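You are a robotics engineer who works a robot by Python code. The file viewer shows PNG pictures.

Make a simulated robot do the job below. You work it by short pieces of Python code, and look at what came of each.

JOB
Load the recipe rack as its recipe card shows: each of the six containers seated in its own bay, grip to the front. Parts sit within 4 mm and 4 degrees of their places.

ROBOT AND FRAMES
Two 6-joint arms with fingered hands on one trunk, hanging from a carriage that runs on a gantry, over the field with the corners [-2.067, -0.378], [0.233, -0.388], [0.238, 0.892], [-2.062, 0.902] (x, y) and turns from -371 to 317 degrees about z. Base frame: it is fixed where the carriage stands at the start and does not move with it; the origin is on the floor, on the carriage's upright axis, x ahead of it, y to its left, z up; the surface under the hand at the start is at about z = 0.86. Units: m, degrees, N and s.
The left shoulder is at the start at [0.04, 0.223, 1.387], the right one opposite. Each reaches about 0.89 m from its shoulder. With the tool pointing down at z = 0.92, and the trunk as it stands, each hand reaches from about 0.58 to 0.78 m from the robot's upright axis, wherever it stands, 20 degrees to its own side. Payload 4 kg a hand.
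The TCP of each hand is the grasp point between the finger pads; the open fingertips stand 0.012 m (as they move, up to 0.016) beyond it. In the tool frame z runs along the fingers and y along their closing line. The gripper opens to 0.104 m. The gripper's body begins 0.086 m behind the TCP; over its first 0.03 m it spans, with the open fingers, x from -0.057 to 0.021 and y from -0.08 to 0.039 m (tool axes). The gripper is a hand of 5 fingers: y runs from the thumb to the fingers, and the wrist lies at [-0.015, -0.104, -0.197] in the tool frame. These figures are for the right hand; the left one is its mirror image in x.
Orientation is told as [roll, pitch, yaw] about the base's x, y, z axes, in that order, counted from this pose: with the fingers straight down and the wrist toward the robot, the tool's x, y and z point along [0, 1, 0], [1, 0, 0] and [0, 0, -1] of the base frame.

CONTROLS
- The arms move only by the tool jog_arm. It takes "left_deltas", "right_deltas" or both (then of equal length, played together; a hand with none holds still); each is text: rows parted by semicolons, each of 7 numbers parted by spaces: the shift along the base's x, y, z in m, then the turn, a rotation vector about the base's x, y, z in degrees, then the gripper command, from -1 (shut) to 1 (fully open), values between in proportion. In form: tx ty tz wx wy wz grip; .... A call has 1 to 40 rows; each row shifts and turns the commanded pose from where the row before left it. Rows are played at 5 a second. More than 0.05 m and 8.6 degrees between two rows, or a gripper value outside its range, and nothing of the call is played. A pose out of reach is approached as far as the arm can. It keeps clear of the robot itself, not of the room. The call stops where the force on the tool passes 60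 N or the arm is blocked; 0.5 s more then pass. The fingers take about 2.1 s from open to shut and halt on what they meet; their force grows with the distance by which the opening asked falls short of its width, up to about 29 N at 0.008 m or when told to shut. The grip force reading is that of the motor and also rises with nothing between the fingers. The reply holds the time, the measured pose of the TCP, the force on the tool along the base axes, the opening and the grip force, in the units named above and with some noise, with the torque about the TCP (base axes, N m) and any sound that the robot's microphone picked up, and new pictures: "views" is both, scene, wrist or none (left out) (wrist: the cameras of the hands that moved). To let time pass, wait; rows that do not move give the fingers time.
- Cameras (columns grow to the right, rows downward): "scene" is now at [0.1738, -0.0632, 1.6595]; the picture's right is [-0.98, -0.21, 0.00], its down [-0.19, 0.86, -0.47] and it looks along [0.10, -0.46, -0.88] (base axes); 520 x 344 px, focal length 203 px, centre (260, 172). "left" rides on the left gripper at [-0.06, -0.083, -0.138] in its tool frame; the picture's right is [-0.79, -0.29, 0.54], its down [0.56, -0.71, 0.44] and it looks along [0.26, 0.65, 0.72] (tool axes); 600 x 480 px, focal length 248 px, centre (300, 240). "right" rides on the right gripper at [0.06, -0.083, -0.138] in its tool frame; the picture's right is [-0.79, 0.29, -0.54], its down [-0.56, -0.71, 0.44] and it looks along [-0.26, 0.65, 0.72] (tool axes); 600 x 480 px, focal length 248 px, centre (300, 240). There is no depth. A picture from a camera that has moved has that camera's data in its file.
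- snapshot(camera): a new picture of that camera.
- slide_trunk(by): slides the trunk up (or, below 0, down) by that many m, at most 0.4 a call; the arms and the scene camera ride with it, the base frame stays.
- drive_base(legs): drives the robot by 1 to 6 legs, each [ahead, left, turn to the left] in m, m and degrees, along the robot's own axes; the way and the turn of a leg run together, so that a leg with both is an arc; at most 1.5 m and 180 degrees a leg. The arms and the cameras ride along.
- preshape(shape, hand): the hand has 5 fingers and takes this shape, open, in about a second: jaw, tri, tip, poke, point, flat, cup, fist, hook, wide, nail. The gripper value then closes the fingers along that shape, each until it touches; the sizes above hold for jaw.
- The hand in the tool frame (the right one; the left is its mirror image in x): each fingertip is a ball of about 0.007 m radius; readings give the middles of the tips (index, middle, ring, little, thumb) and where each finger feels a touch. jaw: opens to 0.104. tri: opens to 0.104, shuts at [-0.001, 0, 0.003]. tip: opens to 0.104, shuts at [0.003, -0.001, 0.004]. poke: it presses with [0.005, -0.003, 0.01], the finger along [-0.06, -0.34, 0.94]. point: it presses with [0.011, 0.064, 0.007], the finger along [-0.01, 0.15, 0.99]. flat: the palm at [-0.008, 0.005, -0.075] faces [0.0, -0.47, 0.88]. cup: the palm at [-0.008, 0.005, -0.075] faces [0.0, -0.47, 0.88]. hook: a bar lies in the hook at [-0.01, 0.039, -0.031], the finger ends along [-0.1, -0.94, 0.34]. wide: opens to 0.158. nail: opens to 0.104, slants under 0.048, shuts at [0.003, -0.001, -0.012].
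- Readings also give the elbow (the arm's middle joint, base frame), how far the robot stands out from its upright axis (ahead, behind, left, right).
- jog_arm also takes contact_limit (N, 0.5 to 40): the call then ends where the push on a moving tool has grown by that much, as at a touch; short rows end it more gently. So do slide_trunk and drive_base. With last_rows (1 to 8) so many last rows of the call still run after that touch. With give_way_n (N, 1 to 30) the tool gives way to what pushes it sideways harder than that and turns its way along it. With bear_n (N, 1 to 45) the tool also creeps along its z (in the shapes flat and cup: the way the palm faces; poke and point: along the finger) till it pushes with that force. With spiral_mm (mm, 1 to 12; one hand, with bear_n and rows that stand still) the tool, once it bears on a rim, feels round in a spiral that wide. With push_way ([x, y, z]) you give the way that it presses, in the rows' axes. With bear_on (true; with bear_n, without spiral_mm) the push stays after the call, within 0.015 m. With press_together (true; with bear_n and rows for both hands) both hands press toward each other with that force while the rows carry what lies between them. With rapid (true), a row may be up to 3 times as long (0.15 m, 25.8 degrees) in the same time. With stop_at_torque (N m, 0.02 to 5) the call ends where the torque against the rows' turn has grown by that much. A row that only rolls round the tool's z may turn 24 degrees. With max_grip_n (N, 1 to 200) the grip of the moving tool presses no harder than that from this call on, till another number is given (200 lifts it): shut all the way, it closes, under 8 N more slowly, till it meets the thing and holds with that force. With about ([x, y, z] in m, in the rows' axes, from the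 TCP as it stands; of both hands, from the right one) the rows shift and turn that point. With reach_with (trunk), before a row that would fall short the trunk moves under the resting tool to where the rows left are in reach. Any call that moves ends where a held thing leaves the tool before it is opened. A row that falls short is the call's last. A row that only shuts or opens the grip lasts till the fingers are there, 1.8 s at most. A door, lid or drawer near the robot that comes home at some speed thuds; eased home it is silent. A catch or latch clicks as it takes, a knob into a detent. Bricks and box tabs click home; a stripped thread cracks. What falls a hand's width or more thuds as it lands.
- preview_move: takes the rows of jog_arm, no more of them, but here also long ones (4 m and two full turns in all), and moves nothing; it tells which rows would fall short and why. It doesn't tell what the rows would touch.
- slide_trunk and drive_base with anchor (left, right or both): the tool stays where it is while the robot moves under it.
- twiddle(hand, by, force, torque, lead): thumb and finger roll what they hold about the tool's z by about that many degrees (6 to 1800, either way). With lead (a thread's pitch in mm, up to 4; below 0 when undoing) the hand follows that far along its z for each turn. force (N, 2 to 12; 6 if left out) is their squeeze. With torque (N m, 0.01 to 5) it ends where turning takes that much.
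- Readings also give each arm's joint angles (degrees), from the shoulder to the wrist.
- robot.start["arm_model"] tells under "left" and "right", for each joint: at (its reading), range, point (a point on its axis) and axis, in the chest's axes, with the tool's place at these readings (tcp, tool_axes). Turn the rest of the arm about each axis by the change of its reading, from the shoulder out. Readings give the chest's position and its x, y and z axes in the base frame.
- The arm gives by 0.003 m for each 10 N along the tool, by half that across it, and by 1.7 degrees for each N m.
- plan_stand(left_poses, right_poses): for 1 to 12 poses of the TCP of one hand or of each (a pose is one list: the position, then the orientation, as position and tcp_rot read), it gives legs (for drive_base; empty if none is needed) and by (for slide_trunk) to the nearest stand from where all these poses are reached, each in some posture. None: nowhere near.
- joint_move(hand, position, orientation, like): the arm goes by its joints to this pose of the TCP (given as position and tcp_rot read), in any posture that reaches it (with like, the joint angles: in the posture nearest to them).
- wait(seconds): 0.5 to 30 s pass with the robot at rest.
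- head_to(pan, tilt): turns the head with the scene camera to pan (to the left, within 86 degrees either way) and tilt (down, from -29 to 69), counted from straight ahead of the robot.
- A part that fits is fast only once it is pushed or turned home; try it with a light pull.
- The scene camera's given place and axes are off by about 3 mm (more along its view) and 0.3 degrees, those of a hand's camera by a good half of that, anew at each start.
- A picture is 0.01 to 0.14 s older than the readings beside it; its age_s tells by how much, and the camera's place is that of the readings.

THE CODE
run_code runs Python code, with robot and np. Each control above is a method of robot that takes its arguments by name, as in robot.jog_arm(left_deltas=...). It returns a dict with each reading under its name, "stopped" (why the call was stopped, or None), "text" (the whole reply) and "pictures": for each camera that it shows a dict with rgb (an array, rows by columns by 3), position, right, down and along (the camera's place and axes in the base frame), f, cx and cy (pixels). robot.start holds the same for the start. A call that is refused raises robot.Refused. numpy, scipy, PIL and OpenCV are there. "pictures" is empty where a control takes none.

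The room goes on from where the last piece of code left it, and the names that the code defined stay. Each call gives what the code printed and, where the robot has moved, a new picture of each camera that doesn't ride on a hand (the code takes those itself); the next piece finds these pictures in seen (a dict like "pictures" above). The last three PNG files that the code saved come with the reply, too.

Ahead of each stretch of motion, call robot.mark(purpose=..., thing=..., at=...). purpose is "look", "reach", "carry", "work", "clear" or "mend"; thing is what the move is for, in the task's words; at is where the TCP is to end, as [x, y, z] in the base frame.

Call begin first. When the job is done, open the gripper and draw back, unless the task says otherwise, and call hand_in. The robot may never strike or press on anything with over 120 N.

Request:
begin()

```text
The code runs in /workdir/runs/start0.
t: 0.0
left_position: [0.5939, 0.425, 1.3081]
left_tcp_rot: [0.0, 0.0, -0.1]
left_contact_force: [0.1, 0.6, 0.2]
left_wrist_torque: [-0.01, -0.01, 0.0]
left_opening: 0.1035
left_grip_force: 0.0
left_shape: jaw
left_fingertips: [[-0.0107, 0.0581, 0.0029], [0.0102, 0.0585, 0.0042], [0.0316, 0.0587, -0.0003], [0.0543, 0.0554, -0.0178], [0.0006, -0.0594, 0.0026]]
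left_joint angles: [57.0, 26.4, 0.0, 95.1, 27.3, -114.6, 2.5]
left_elbow: [0.3139, 0.3769, 1.2439]
right_position: [0.3172, -0.4258, 1.4727]
right_tcp_rot: [0.0, 0.0, 0.1]
right_contact_force: [-0.2, 0.2, -0.3]
right_wrist_torque: [0.01, 0.0, -0.01]
right_opening: 0.1037
right_grip_force: 0.2
right_shape: jaw
right_fingertips: [[0.0112, 0.0584, 0.0033], [-0.0096, 0.0594, 0.0038], [-0.0305, 0.0588, 0.0], [-0.0552, 0.055, -0.0177], [-0.0001, -0.059, 0.0018]]
right_joint angles: [50.1, 109.0, 0.0, 128.2, 112.9, -89.0, 35.8]
right_elbow: [-0.0271, -0.5481, 1.4818]
trunk travel left (down, up): [-0.56, 0.24]
robot x, y, heading: [-0.0013, 0.0003, 0.1]
stands out: [0.668, 0.101, 0.487, 0.628]
chest position: [0.0007, -0.0001, 1.3864]
chest axes: [[1.0, 0.0, 0.0], [0.0, 1.0, 0.0], [0.0, 0.0, 1.0]]
head pan, tilt: [-77.7, 61.7]
at 0 s; pictures: scene
```

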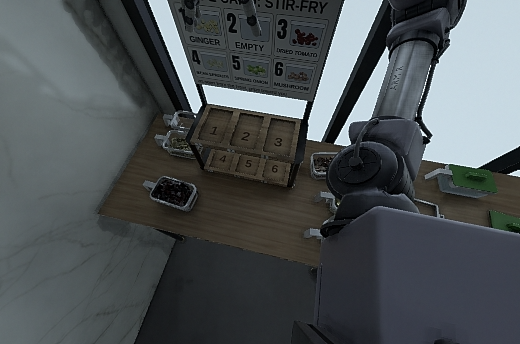

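```python
from PIL import Image
import numpy as np, cv2, json
print(robot.start.keys())
print(robot.start['arm_model'])
def save(p,name,s=2):
    im=Image.fromarray(p['rgb']); im=im.resize((im.width*s,im.height*s),Image.LANCZOS); im.save(name)
p=robot.start['pictures']['scene']; print({k:v for k,v in p.items() if k!='rgb'})
save(p,'s0.png',3)
r=robot.snapshot(camera='right'); save(r['pictures']['right'],'r0.png')
r=robot.snapshot(camera='left'); save(r['pictures']['left'],'l0.png')
print(r['text'])
```

```text
dict_keys(['stopped', 'text', 't', 'left_position', 'left_tcp_rot', 'left_contact_force', 'left_wrist_torque', 'left_opening', 'left_grip_force', 'left_shape', 'left_fingertips', 'left_joint angles', 'left_elbow', 'right_position', 'right_tcp_rot', 'right_contact_force', 'right_wrist_torque', 'right_opening', 'right_grip_force', 'right_shape', 'right_fingertips', 'right_joint angles', 'right_elbow', 'trunk travel left (down, up)', 'robot x, y, heading', 'stands out', 'chest position', 'chest axes', 'head pan, tilt', 'pictures', 'arm_model'])
{'left': {'at': [57.05, 26.4, 0.0, 95.11, 27.35, -114.61, 2.5], 'range': [[-66.0, 170.0], [-23.0, 147.0], [0.0, 0.0], [2.0, 144.0], [-164.0, 164.0], [-115.0, 115.0], [-172.0, 172.0]], 'point': [[0.04, 0.1524, 0.0], [0.04, 0.223, 0.0], [0.1176, 0.2689, -0.0503], [0.3151, 0.376, -0.1422], [0.3862, 0.3855, -0.0678], [0.4881, 0.4397, 0.1185], [0.5212, 0.4397, 0.0746]], 'axis': [[0.0, -1.0, 0.0], [0.5439, 0.0, 0.8391], [0.0, 0.0, 0.0], [0.3731, -0.8957, -0.2418], [-0.4748, 0.0396, -0.8792], [-0.0348, -0.9991, -0.0262], [-0.6018, 0.0, 0.7986]], 'slides': [False, False, False, False, False, False, False], 'tcp': [0.5925, 0.4247, -0.0787], 'tool_axes': [[-0.0001, 1.0, 0.0], [1.0, 0.0001, 0.0], [0.0, 0.0, -1.0]]}, 'right': {'at': [50.1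, 108.95, 0.0, 128.22, 112.88, -88.99, 35.82], 'range': [[-66.0, 170.0], [-23.0, 147.0], [0.0, 0.0], [2.0, 144.0], [-164.0, 164.0], [-115.0, 115.0], [-172.0, 172.0]], 'point': [[0.04, -0.1523, 0.0], [0.04, -0.223, 0.0], [0.0143, -0.3206, 0.0215], [-0.0263, -0.5485, 0.0949], [0.0448, -0.5131, 0.1611], [0.2123, -0.441, 0.2827], [0.2454, -0.441, 0.2387]], 'axis': [[0.0, -1.0, 0.0], [-0.6414, 0.0, -0.7672], [0.0, 0.0, 0.0], [-0.7256, 0.3248, 0.6067], [0.6581, 0.5851, 0.4739], [0.4673, -0.8109, 0.3522], [0.6018, 0.0, -0.7986]], 'slides': [False, False, False, False, False, False, False], 'tcp': [0.3167, -0.426, 0.0854], 'tool_axes': [[0.0, 1.0, 0.0], [1.0, 0.0, 0.0], [0.0, 0.0, -1.0]]}}
{'position': array([ 0.1738, -0.0632,  1.6595]), 'right': array([-0.977 , -0.2132,  0.    ]), 'down': array([-0.1876,  0.86  , -0.4745]), 'along': array([ 0.1011, -0.4636, -0.8803]), 'f': 202.6, 'cx': 260.0, 'cy': 172.0, 'age_s': 0.043}
taken
at 0 s; pictures: s0.png, r0.png, l0.png
```

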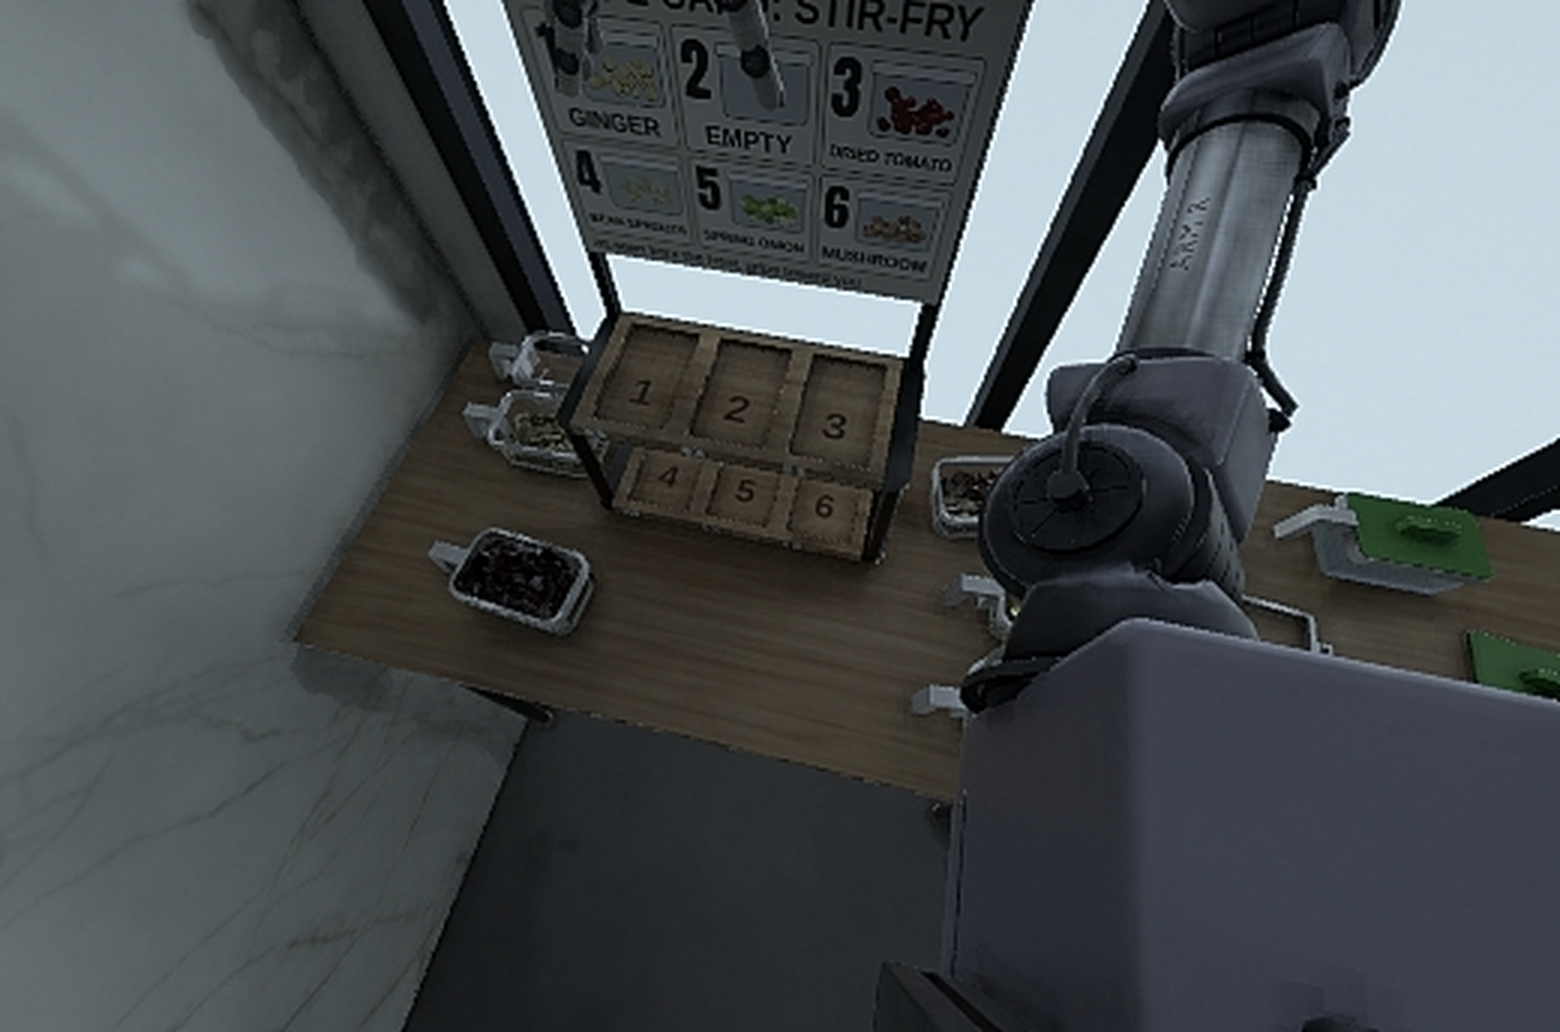

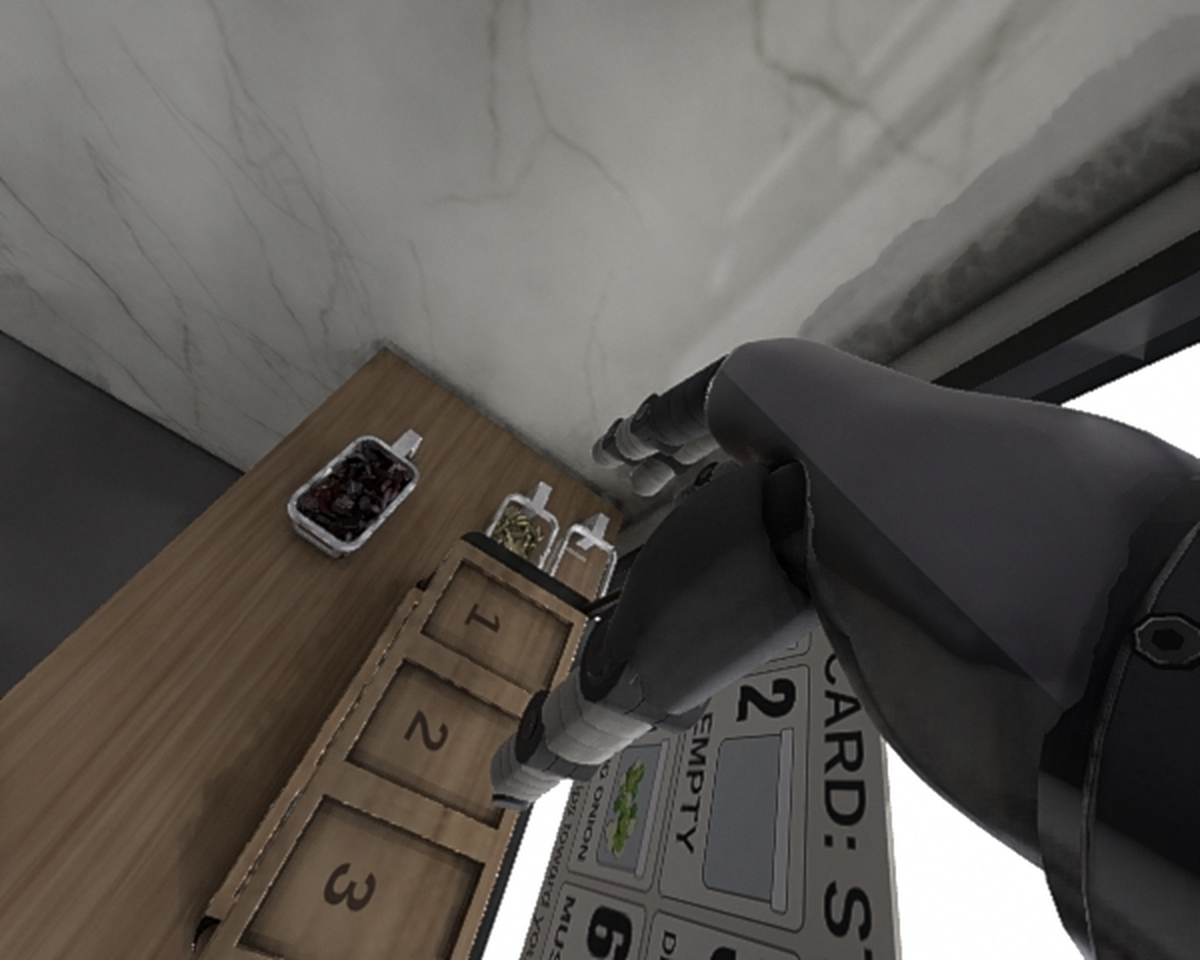

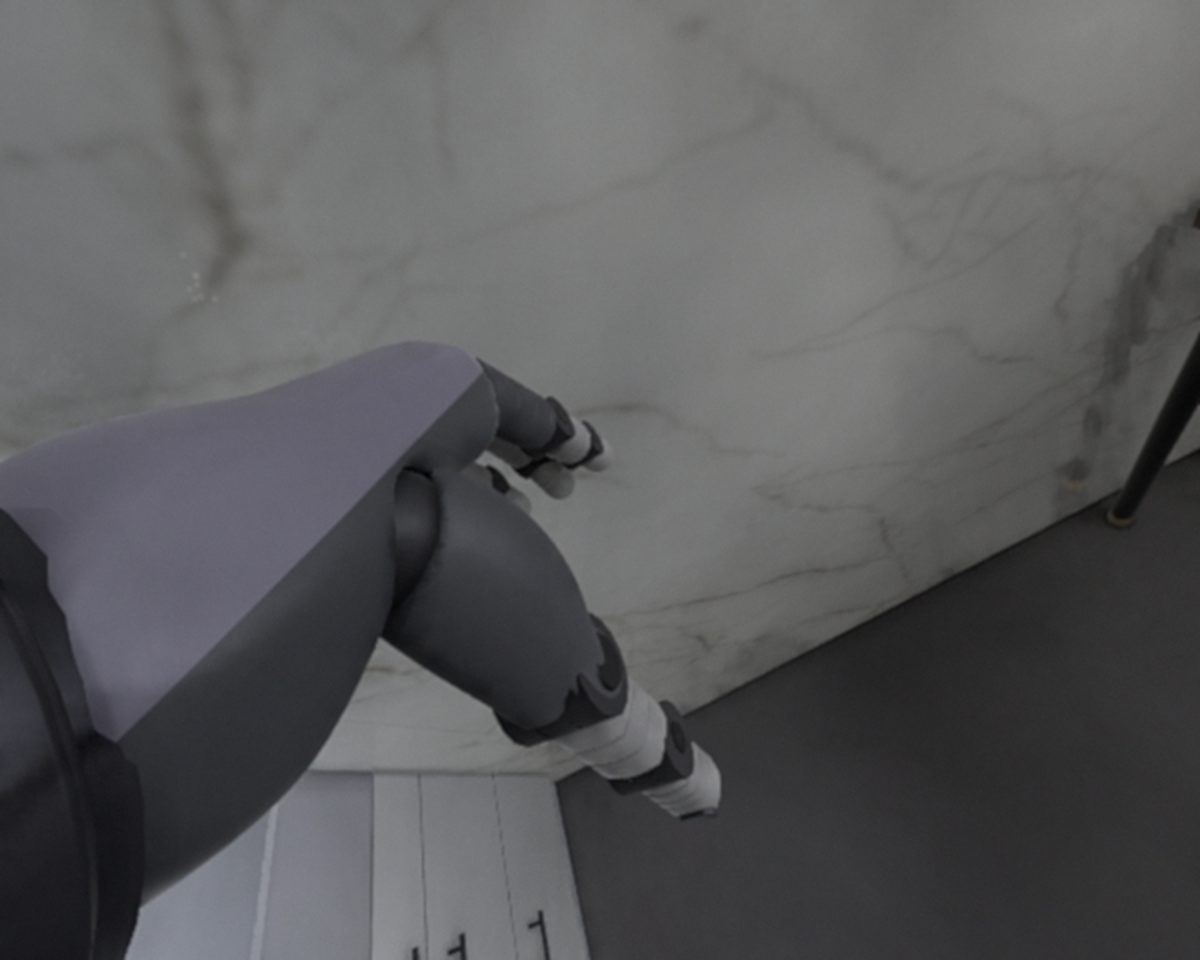

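```python
def ray(p,u,v):
    d=np.array(p['along'])+np.array(p['right'])*(u-p['cx'])/p['f']+np.array(p['down'])*(v-p['cy'])/p['f']
    return np.array(p['position']),d/np.linalg.norm(d)
def onz(p,u,v,z):
    o,d=ray(p,u,v); return o+d*(z-o[2])/d[2]
def proj(p,X):
    X=np.atleast_2d(X)-np.array(p['position']); z=X@np.array(p['along'])
    return np.stack([p['cx']+p['f']*(X@np.array(p['right']))/z,p['cy']+p['f']*(X@np.array(p['down']))/z],1)
def tri(obs):
    A=np.zeros((3,3));b=np.zeros(3);R=[]
    for p,u,v in obs:
        o,d=ray(p,u,v);M=np.eye(3)-np.outer(d,d);A+=M;b+=M@o;R.append((o,M))
    X=np.linalg.solve(A,b)
    return X,[round(float(np.linalg.norm(M@(X-o))),4) for o,M in R]
np.set_printoptions(precision=4,suppress=True,linewidth=160)
S0=robot.start['pictures']['scene']
R0=robot.snapshot(camera='right')['pictures']['right']
print({k:v for k,v in R0.items() if k!='rgb'})
for n,a,b in [('table corner',(293,640),(388,346)),('1',(641,392),(483,620)),('2',(736,409),(425,731)),('3',(834,426),(349,888)),('tomato grip',(437,552),(412,437)),('card2',(696,68),(765,700))]:
    print(n,tri([(S0,a[0]/3,a[1]/3),(R0,b[0]/2,b[1]/2)]))
for n,a in [('tabcorner',(293,640)),('back',(475,340)),('front edge',(955,800)),('back2',(1560,520)),('rack fl',(608,508)),('rack fr',(872,562)),('green',(1400,580))]:
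    print(n,onz(S0,a[0]/3,a[1]/3,0.86))
```

```text
{'position': array([ 0.233 , -0.3656,  1.6098]), 'right': array([ 0.2889, -0.7892,  0.5418]), 'down': array([-0.7059, -0.558 , -0.4363]), 'along': array([ 0.6467, -0.2565, -0.7184]), 'f': 247.6, 'cx': 300.0, 'cy': 240.0, 'age_s': 0.035}
table corner (array([ 0.8658, -0.1587,  0.866 ]), [0.004, 0.004])
1 (array([ 0.4331, -0.4856,  1.0988]), [0.0004, 0.0004])
2 (array([ 0.3169, -0.4824,  1.1024]), [0.0001, 0.0001])
3 (array([ 0.2026, -0.4848,  1.0996]), [0.0003, 0.0003])
tomato grip (array([ 0.6862, -0.2962,  0.9362]), [0.0014, 0.0014])
card2 (array([ 0.3568, -0.5862,  1.3996]), [0.0004, 0.0004])
tabcorner [ 0.8657 -0.1592  0.86  ]
back [ 0.8687 -0.715   0.86  ]
front edge [-0.0205 -0.1525  0.86  ]
back2 [-0.8705 -0.7252  0.86  ]
rack fl [ 0.5214 -0.4424  0.86  ]
rack fr [ 0.1206 -0.4391  0.86  ]
green [-0.6128 -0.5707  0.86  ]
at 0 s; pictures: none, as the robot has not moved
```

```python
def crop(p,box,name,s=6,gain=1.0):
    a=p['rgb'].astype(float)
    a=(255*np.clip(a/255*gain,0,1)**0.8).astype(np.uint8)
    im=Image.fromarray(a).crop(box); im=im.resize((im.width*s,im.height*s),Image.BICUBIC); im.save(name)
crop(R0,(130,190,330,310),'a.png',7,1.3)
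crop(S0,(130,95,330,245),'b.png',7,1.5)
crop(S0,(300,135,520,255),'c.png',7,1.5)
```

```text
at 0 s; pictures: a.png, b.png, c.png
```

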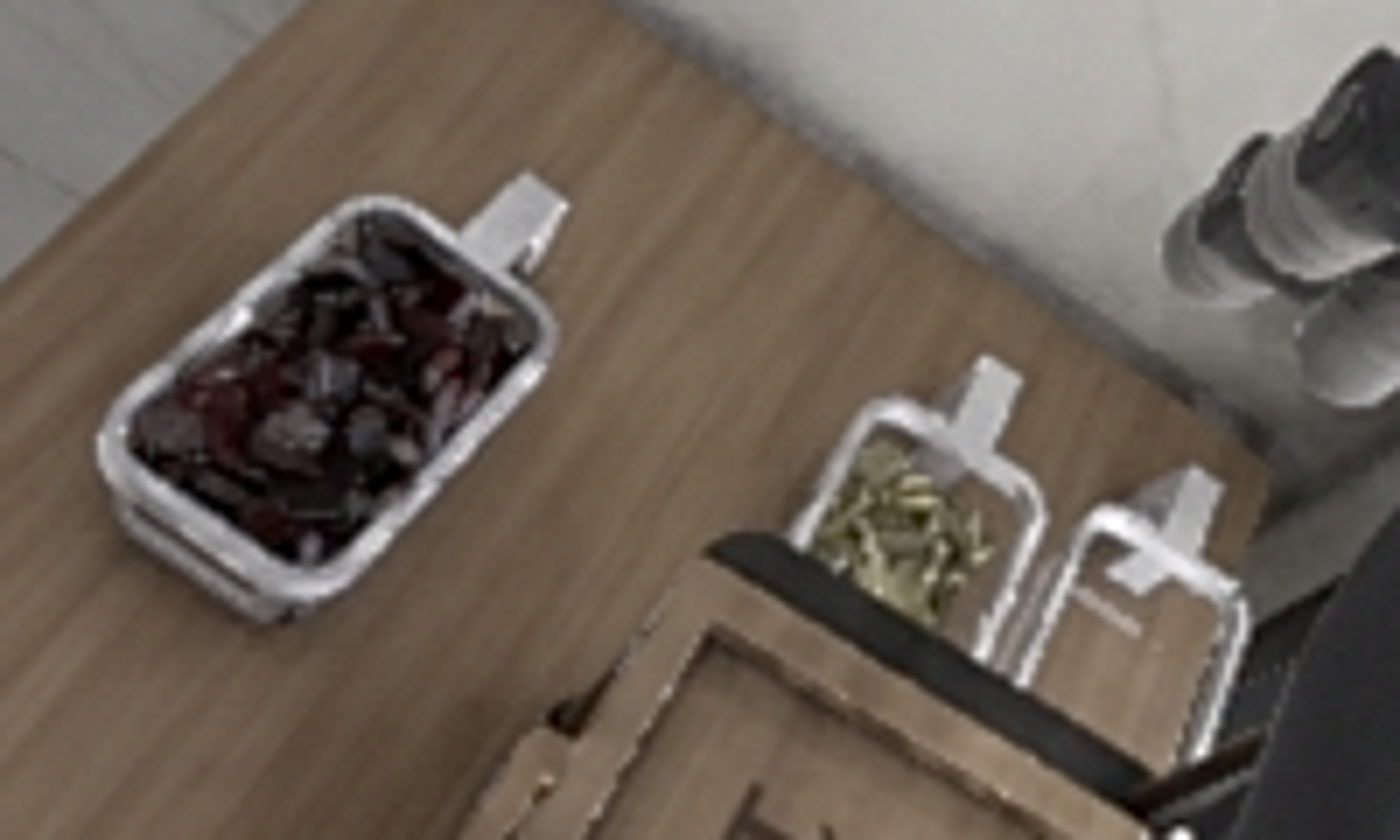

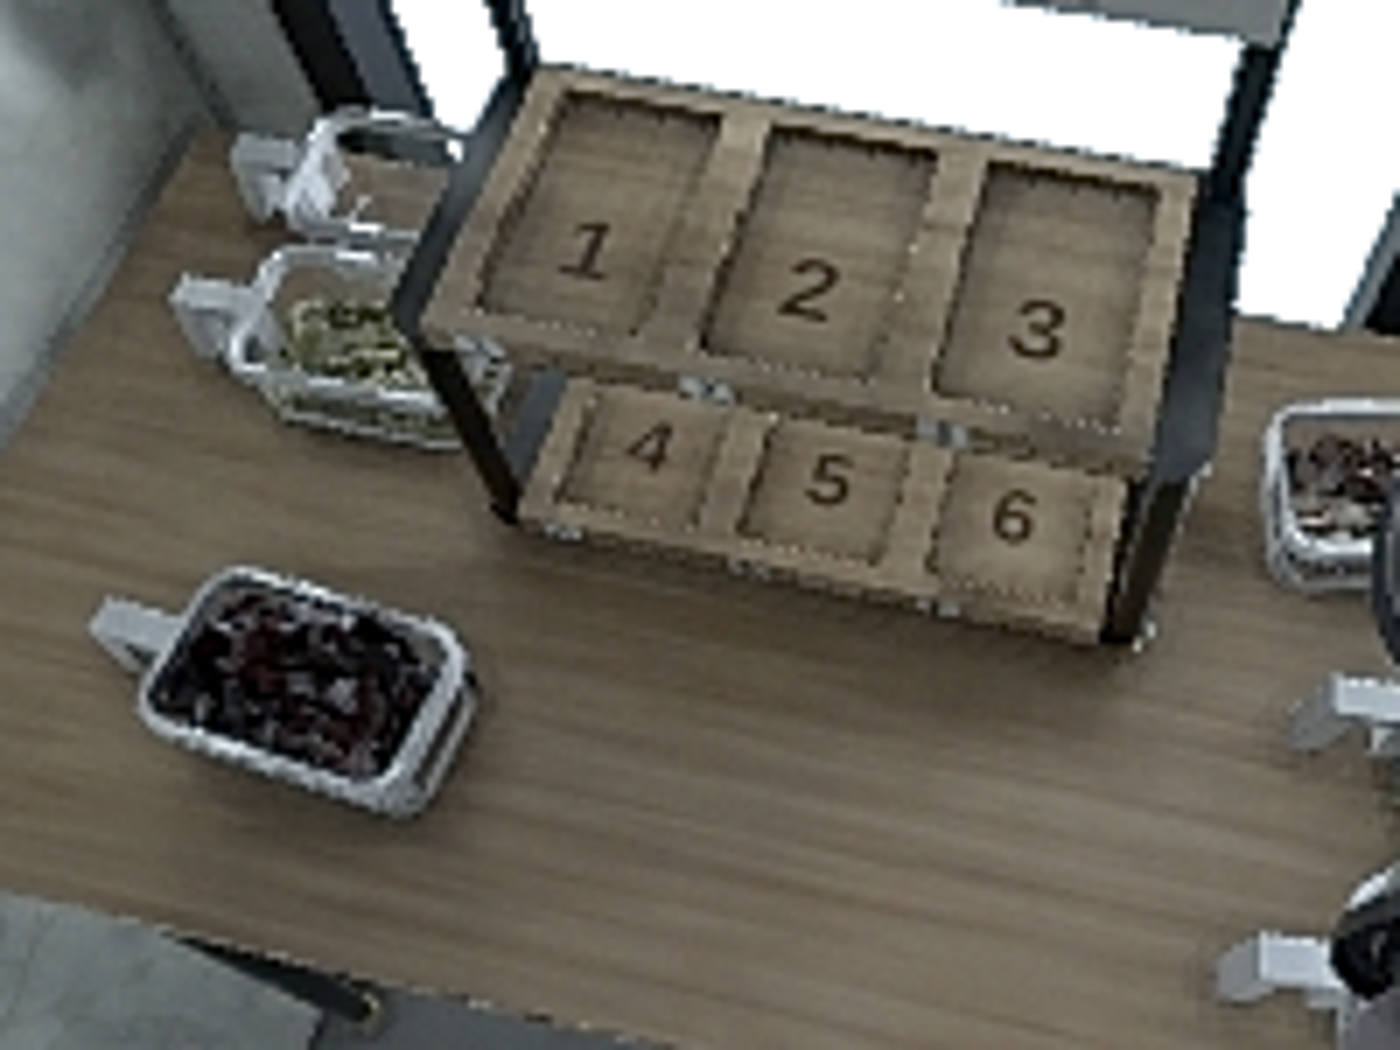

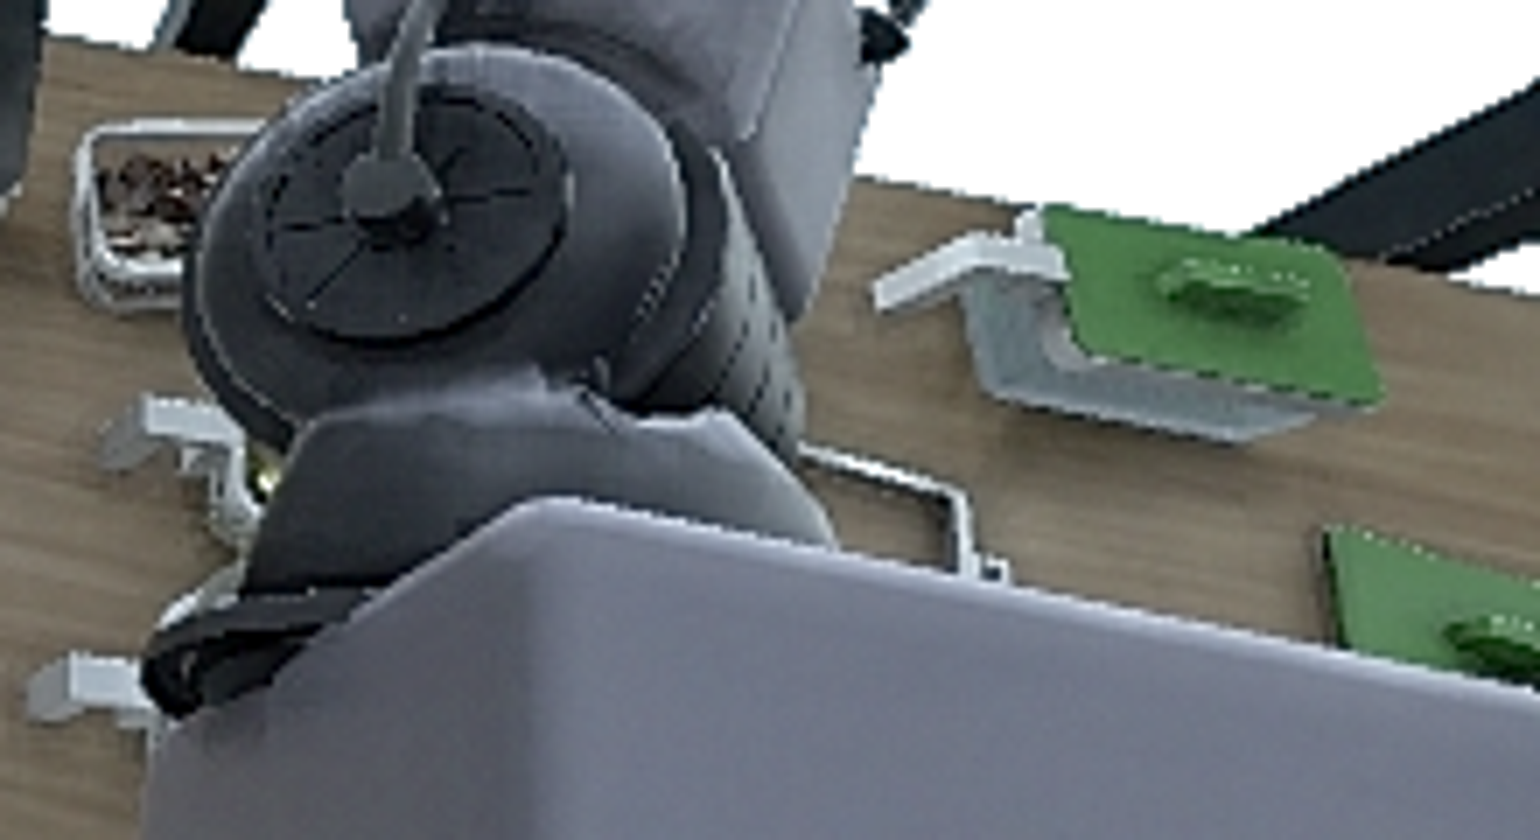

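```python
robot.mark(purpose="look",thing="recipe rack and containers",at=[0.44,-0.39,1.31])
r=robot.drive_base(legs=[[-0.14,0.17,-90]])
print(r['text'])
r=robot.head_to(pan=0,tilt=52)
S1=r['pictures']['scene']; print({k:v for k,v in S1.items() if k!='rgb'})
crop(S1,(0,0,520,344),'a.png',3,1.3)
L1=robot.snapshot(camera='left')['pictures']['left']; save(L1,'b.png')
R1=robot.snapshot(camera='right')['pictures']['right']; save(R1,'c.png')
```

```text
t: 4.3
left_position: [0.441, -0.4031, 1.3083]
left_tcp_rot: [-0.1, -0.1, -90.7]
left_contact_force: [0.2, -0.2, -0.8]
left_wrist_torque: [-0.02, 0.0, 0.01]
left_opening: 0.1038
left_grip_force: 0.0
left_shape: jaw
left_fingertips: [[-0.0107, 0.0581, 0.0029], [0.0102, 0.0585, 0.0042], [0.0316, 0.0587, -0.0003], [0.0543, 0.0554, -0.0178], [0.0006, -0.0594, 0.0026]]
left_joint angles: [57.1, 26.4, 0.0, 95.1, 27.3, -114.6, 2.5]
left_elbow: [0.3966, -0.125, 1.242]
right_position: [-0.4067, -0.1168, 1.4719]
right_tcp_rot: [-0.1, 0.0, -90.6]
right_contact_force: [-0.9, -0.4, 0.6]
right_wrist_torque: [0.0, -0.01, -0.01]
right_opening: 0.1032
right_grip_force: 0.1
right_shape: jaw
right_fingertips: [[0.0112, 0.0584, 0.0033], [-0.0096, 0.0594, 0.0038], [-0.0305, 0.0588, 0.0], [-0.0552, 0.055, -0.0177], [-0.0001, -0.059, 0.0018]]
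right_joint angles: [50.1, 108.9, 0.0, 128.2, 112.9, -89.0, 35.8]
right_elbow: [-0.5236, 0.2265, 1.4837]
trunk travel left (down, up): [-0.56, 0.24]
robot x, y, heading: [0.0249, 0.1933, -90.7]
stands out: [0.668, 0.101, 0.487, 0.628]
chest position: [0.0237, 0.1958, 1.3868]
chest axes: [[-0.0121, -0.9999, -0.0001], [0.9999, -0.0121, -0.0001], [0.0001, -0.0001, 1.0]]
head pan, tilt: [-77.7, 61.7]
cut short: leg 1
{'position': array([ 0.0208, -0.0402,  1.6713]), 'right': array([-0.9999,  0.0125,  0.    ]), 'down': array([ 0.0099,  0.7883, -0.6152]), 'along': array([-0.0077, -0.6152, -0.7883]), 'f': 202.6, 'cx': 260.0, 'cy': 172.0, 'age_s': 0.04}
at 6 s; pictures: scene, a.png, b.png, c.png
```

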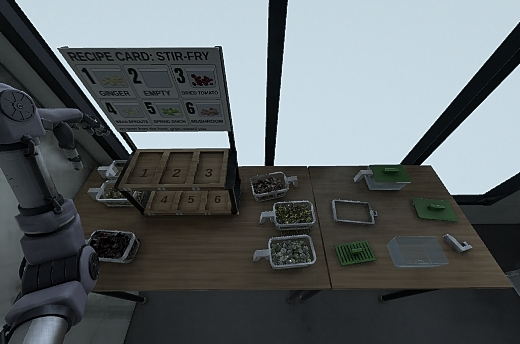

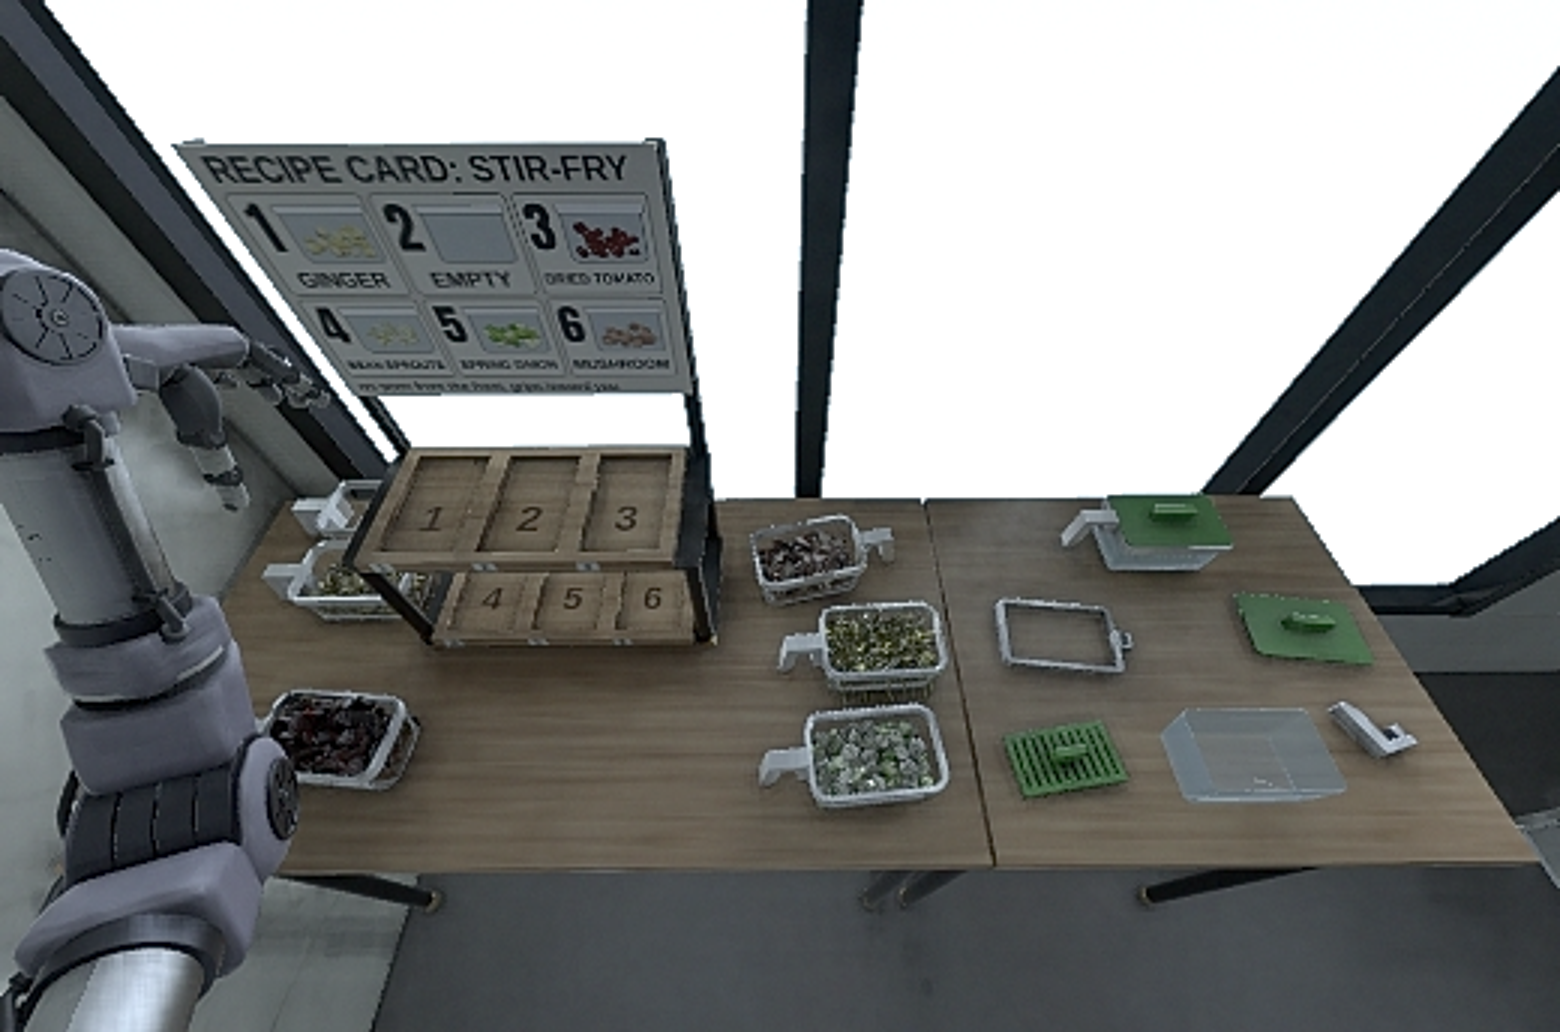

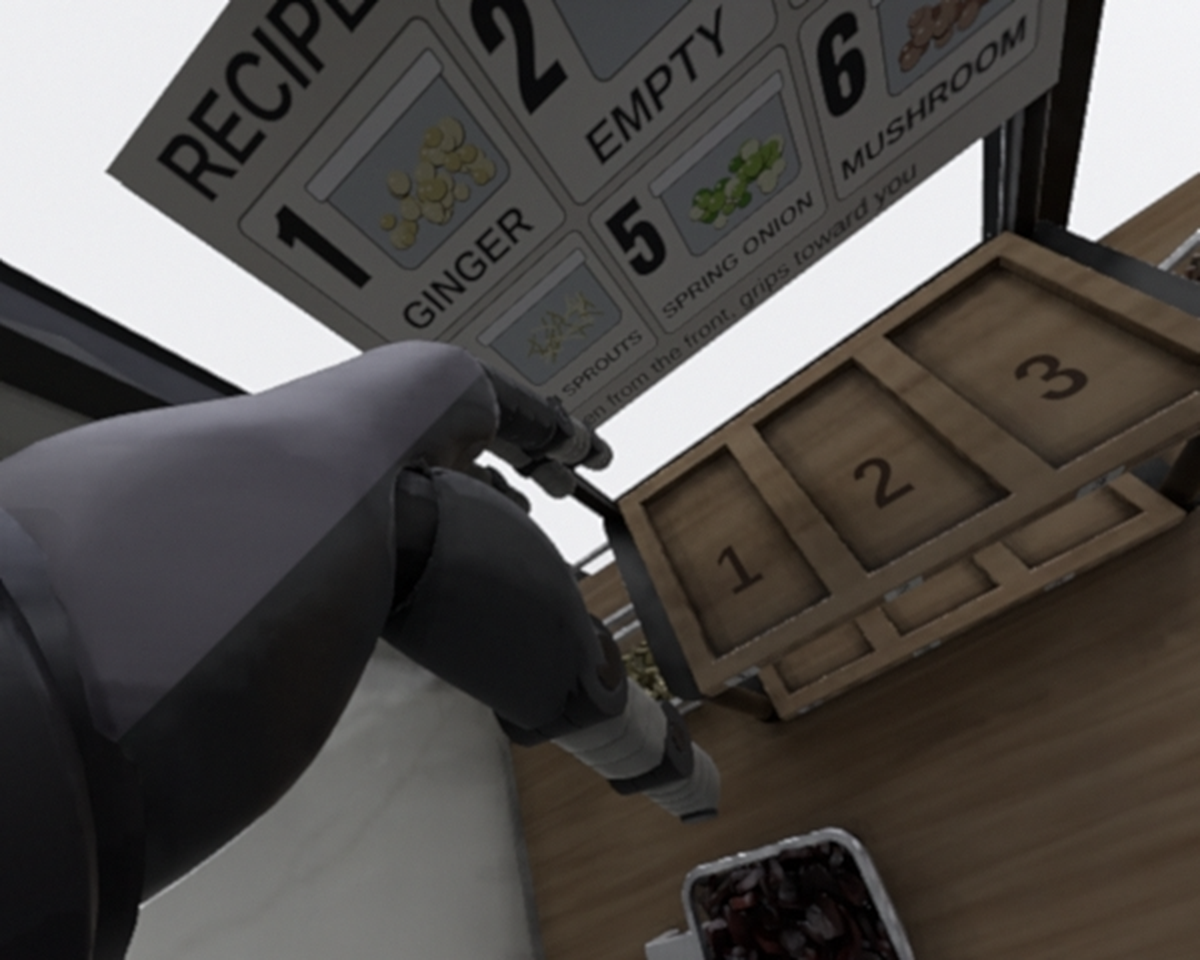

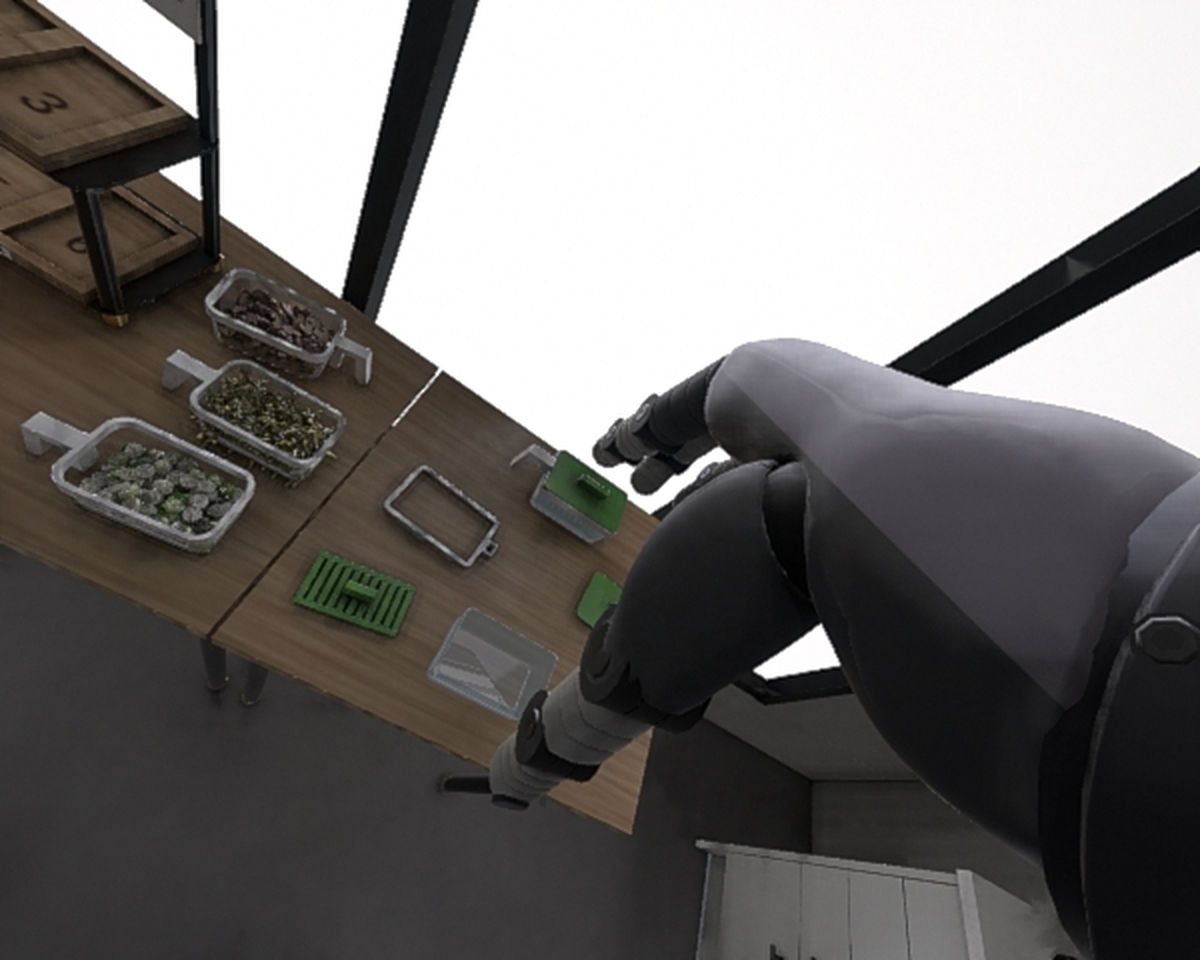

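```python
crop(R1,(0,120,200,290),'a.png',7,1.6)
crop(S1,(235,160,335,280),'b.png',10,1.5)
crop(S1,(75,140,245,275),'c.png',8,1.5)
```

```text
at 6 s; pictures: a.png, b.png, c.png
```

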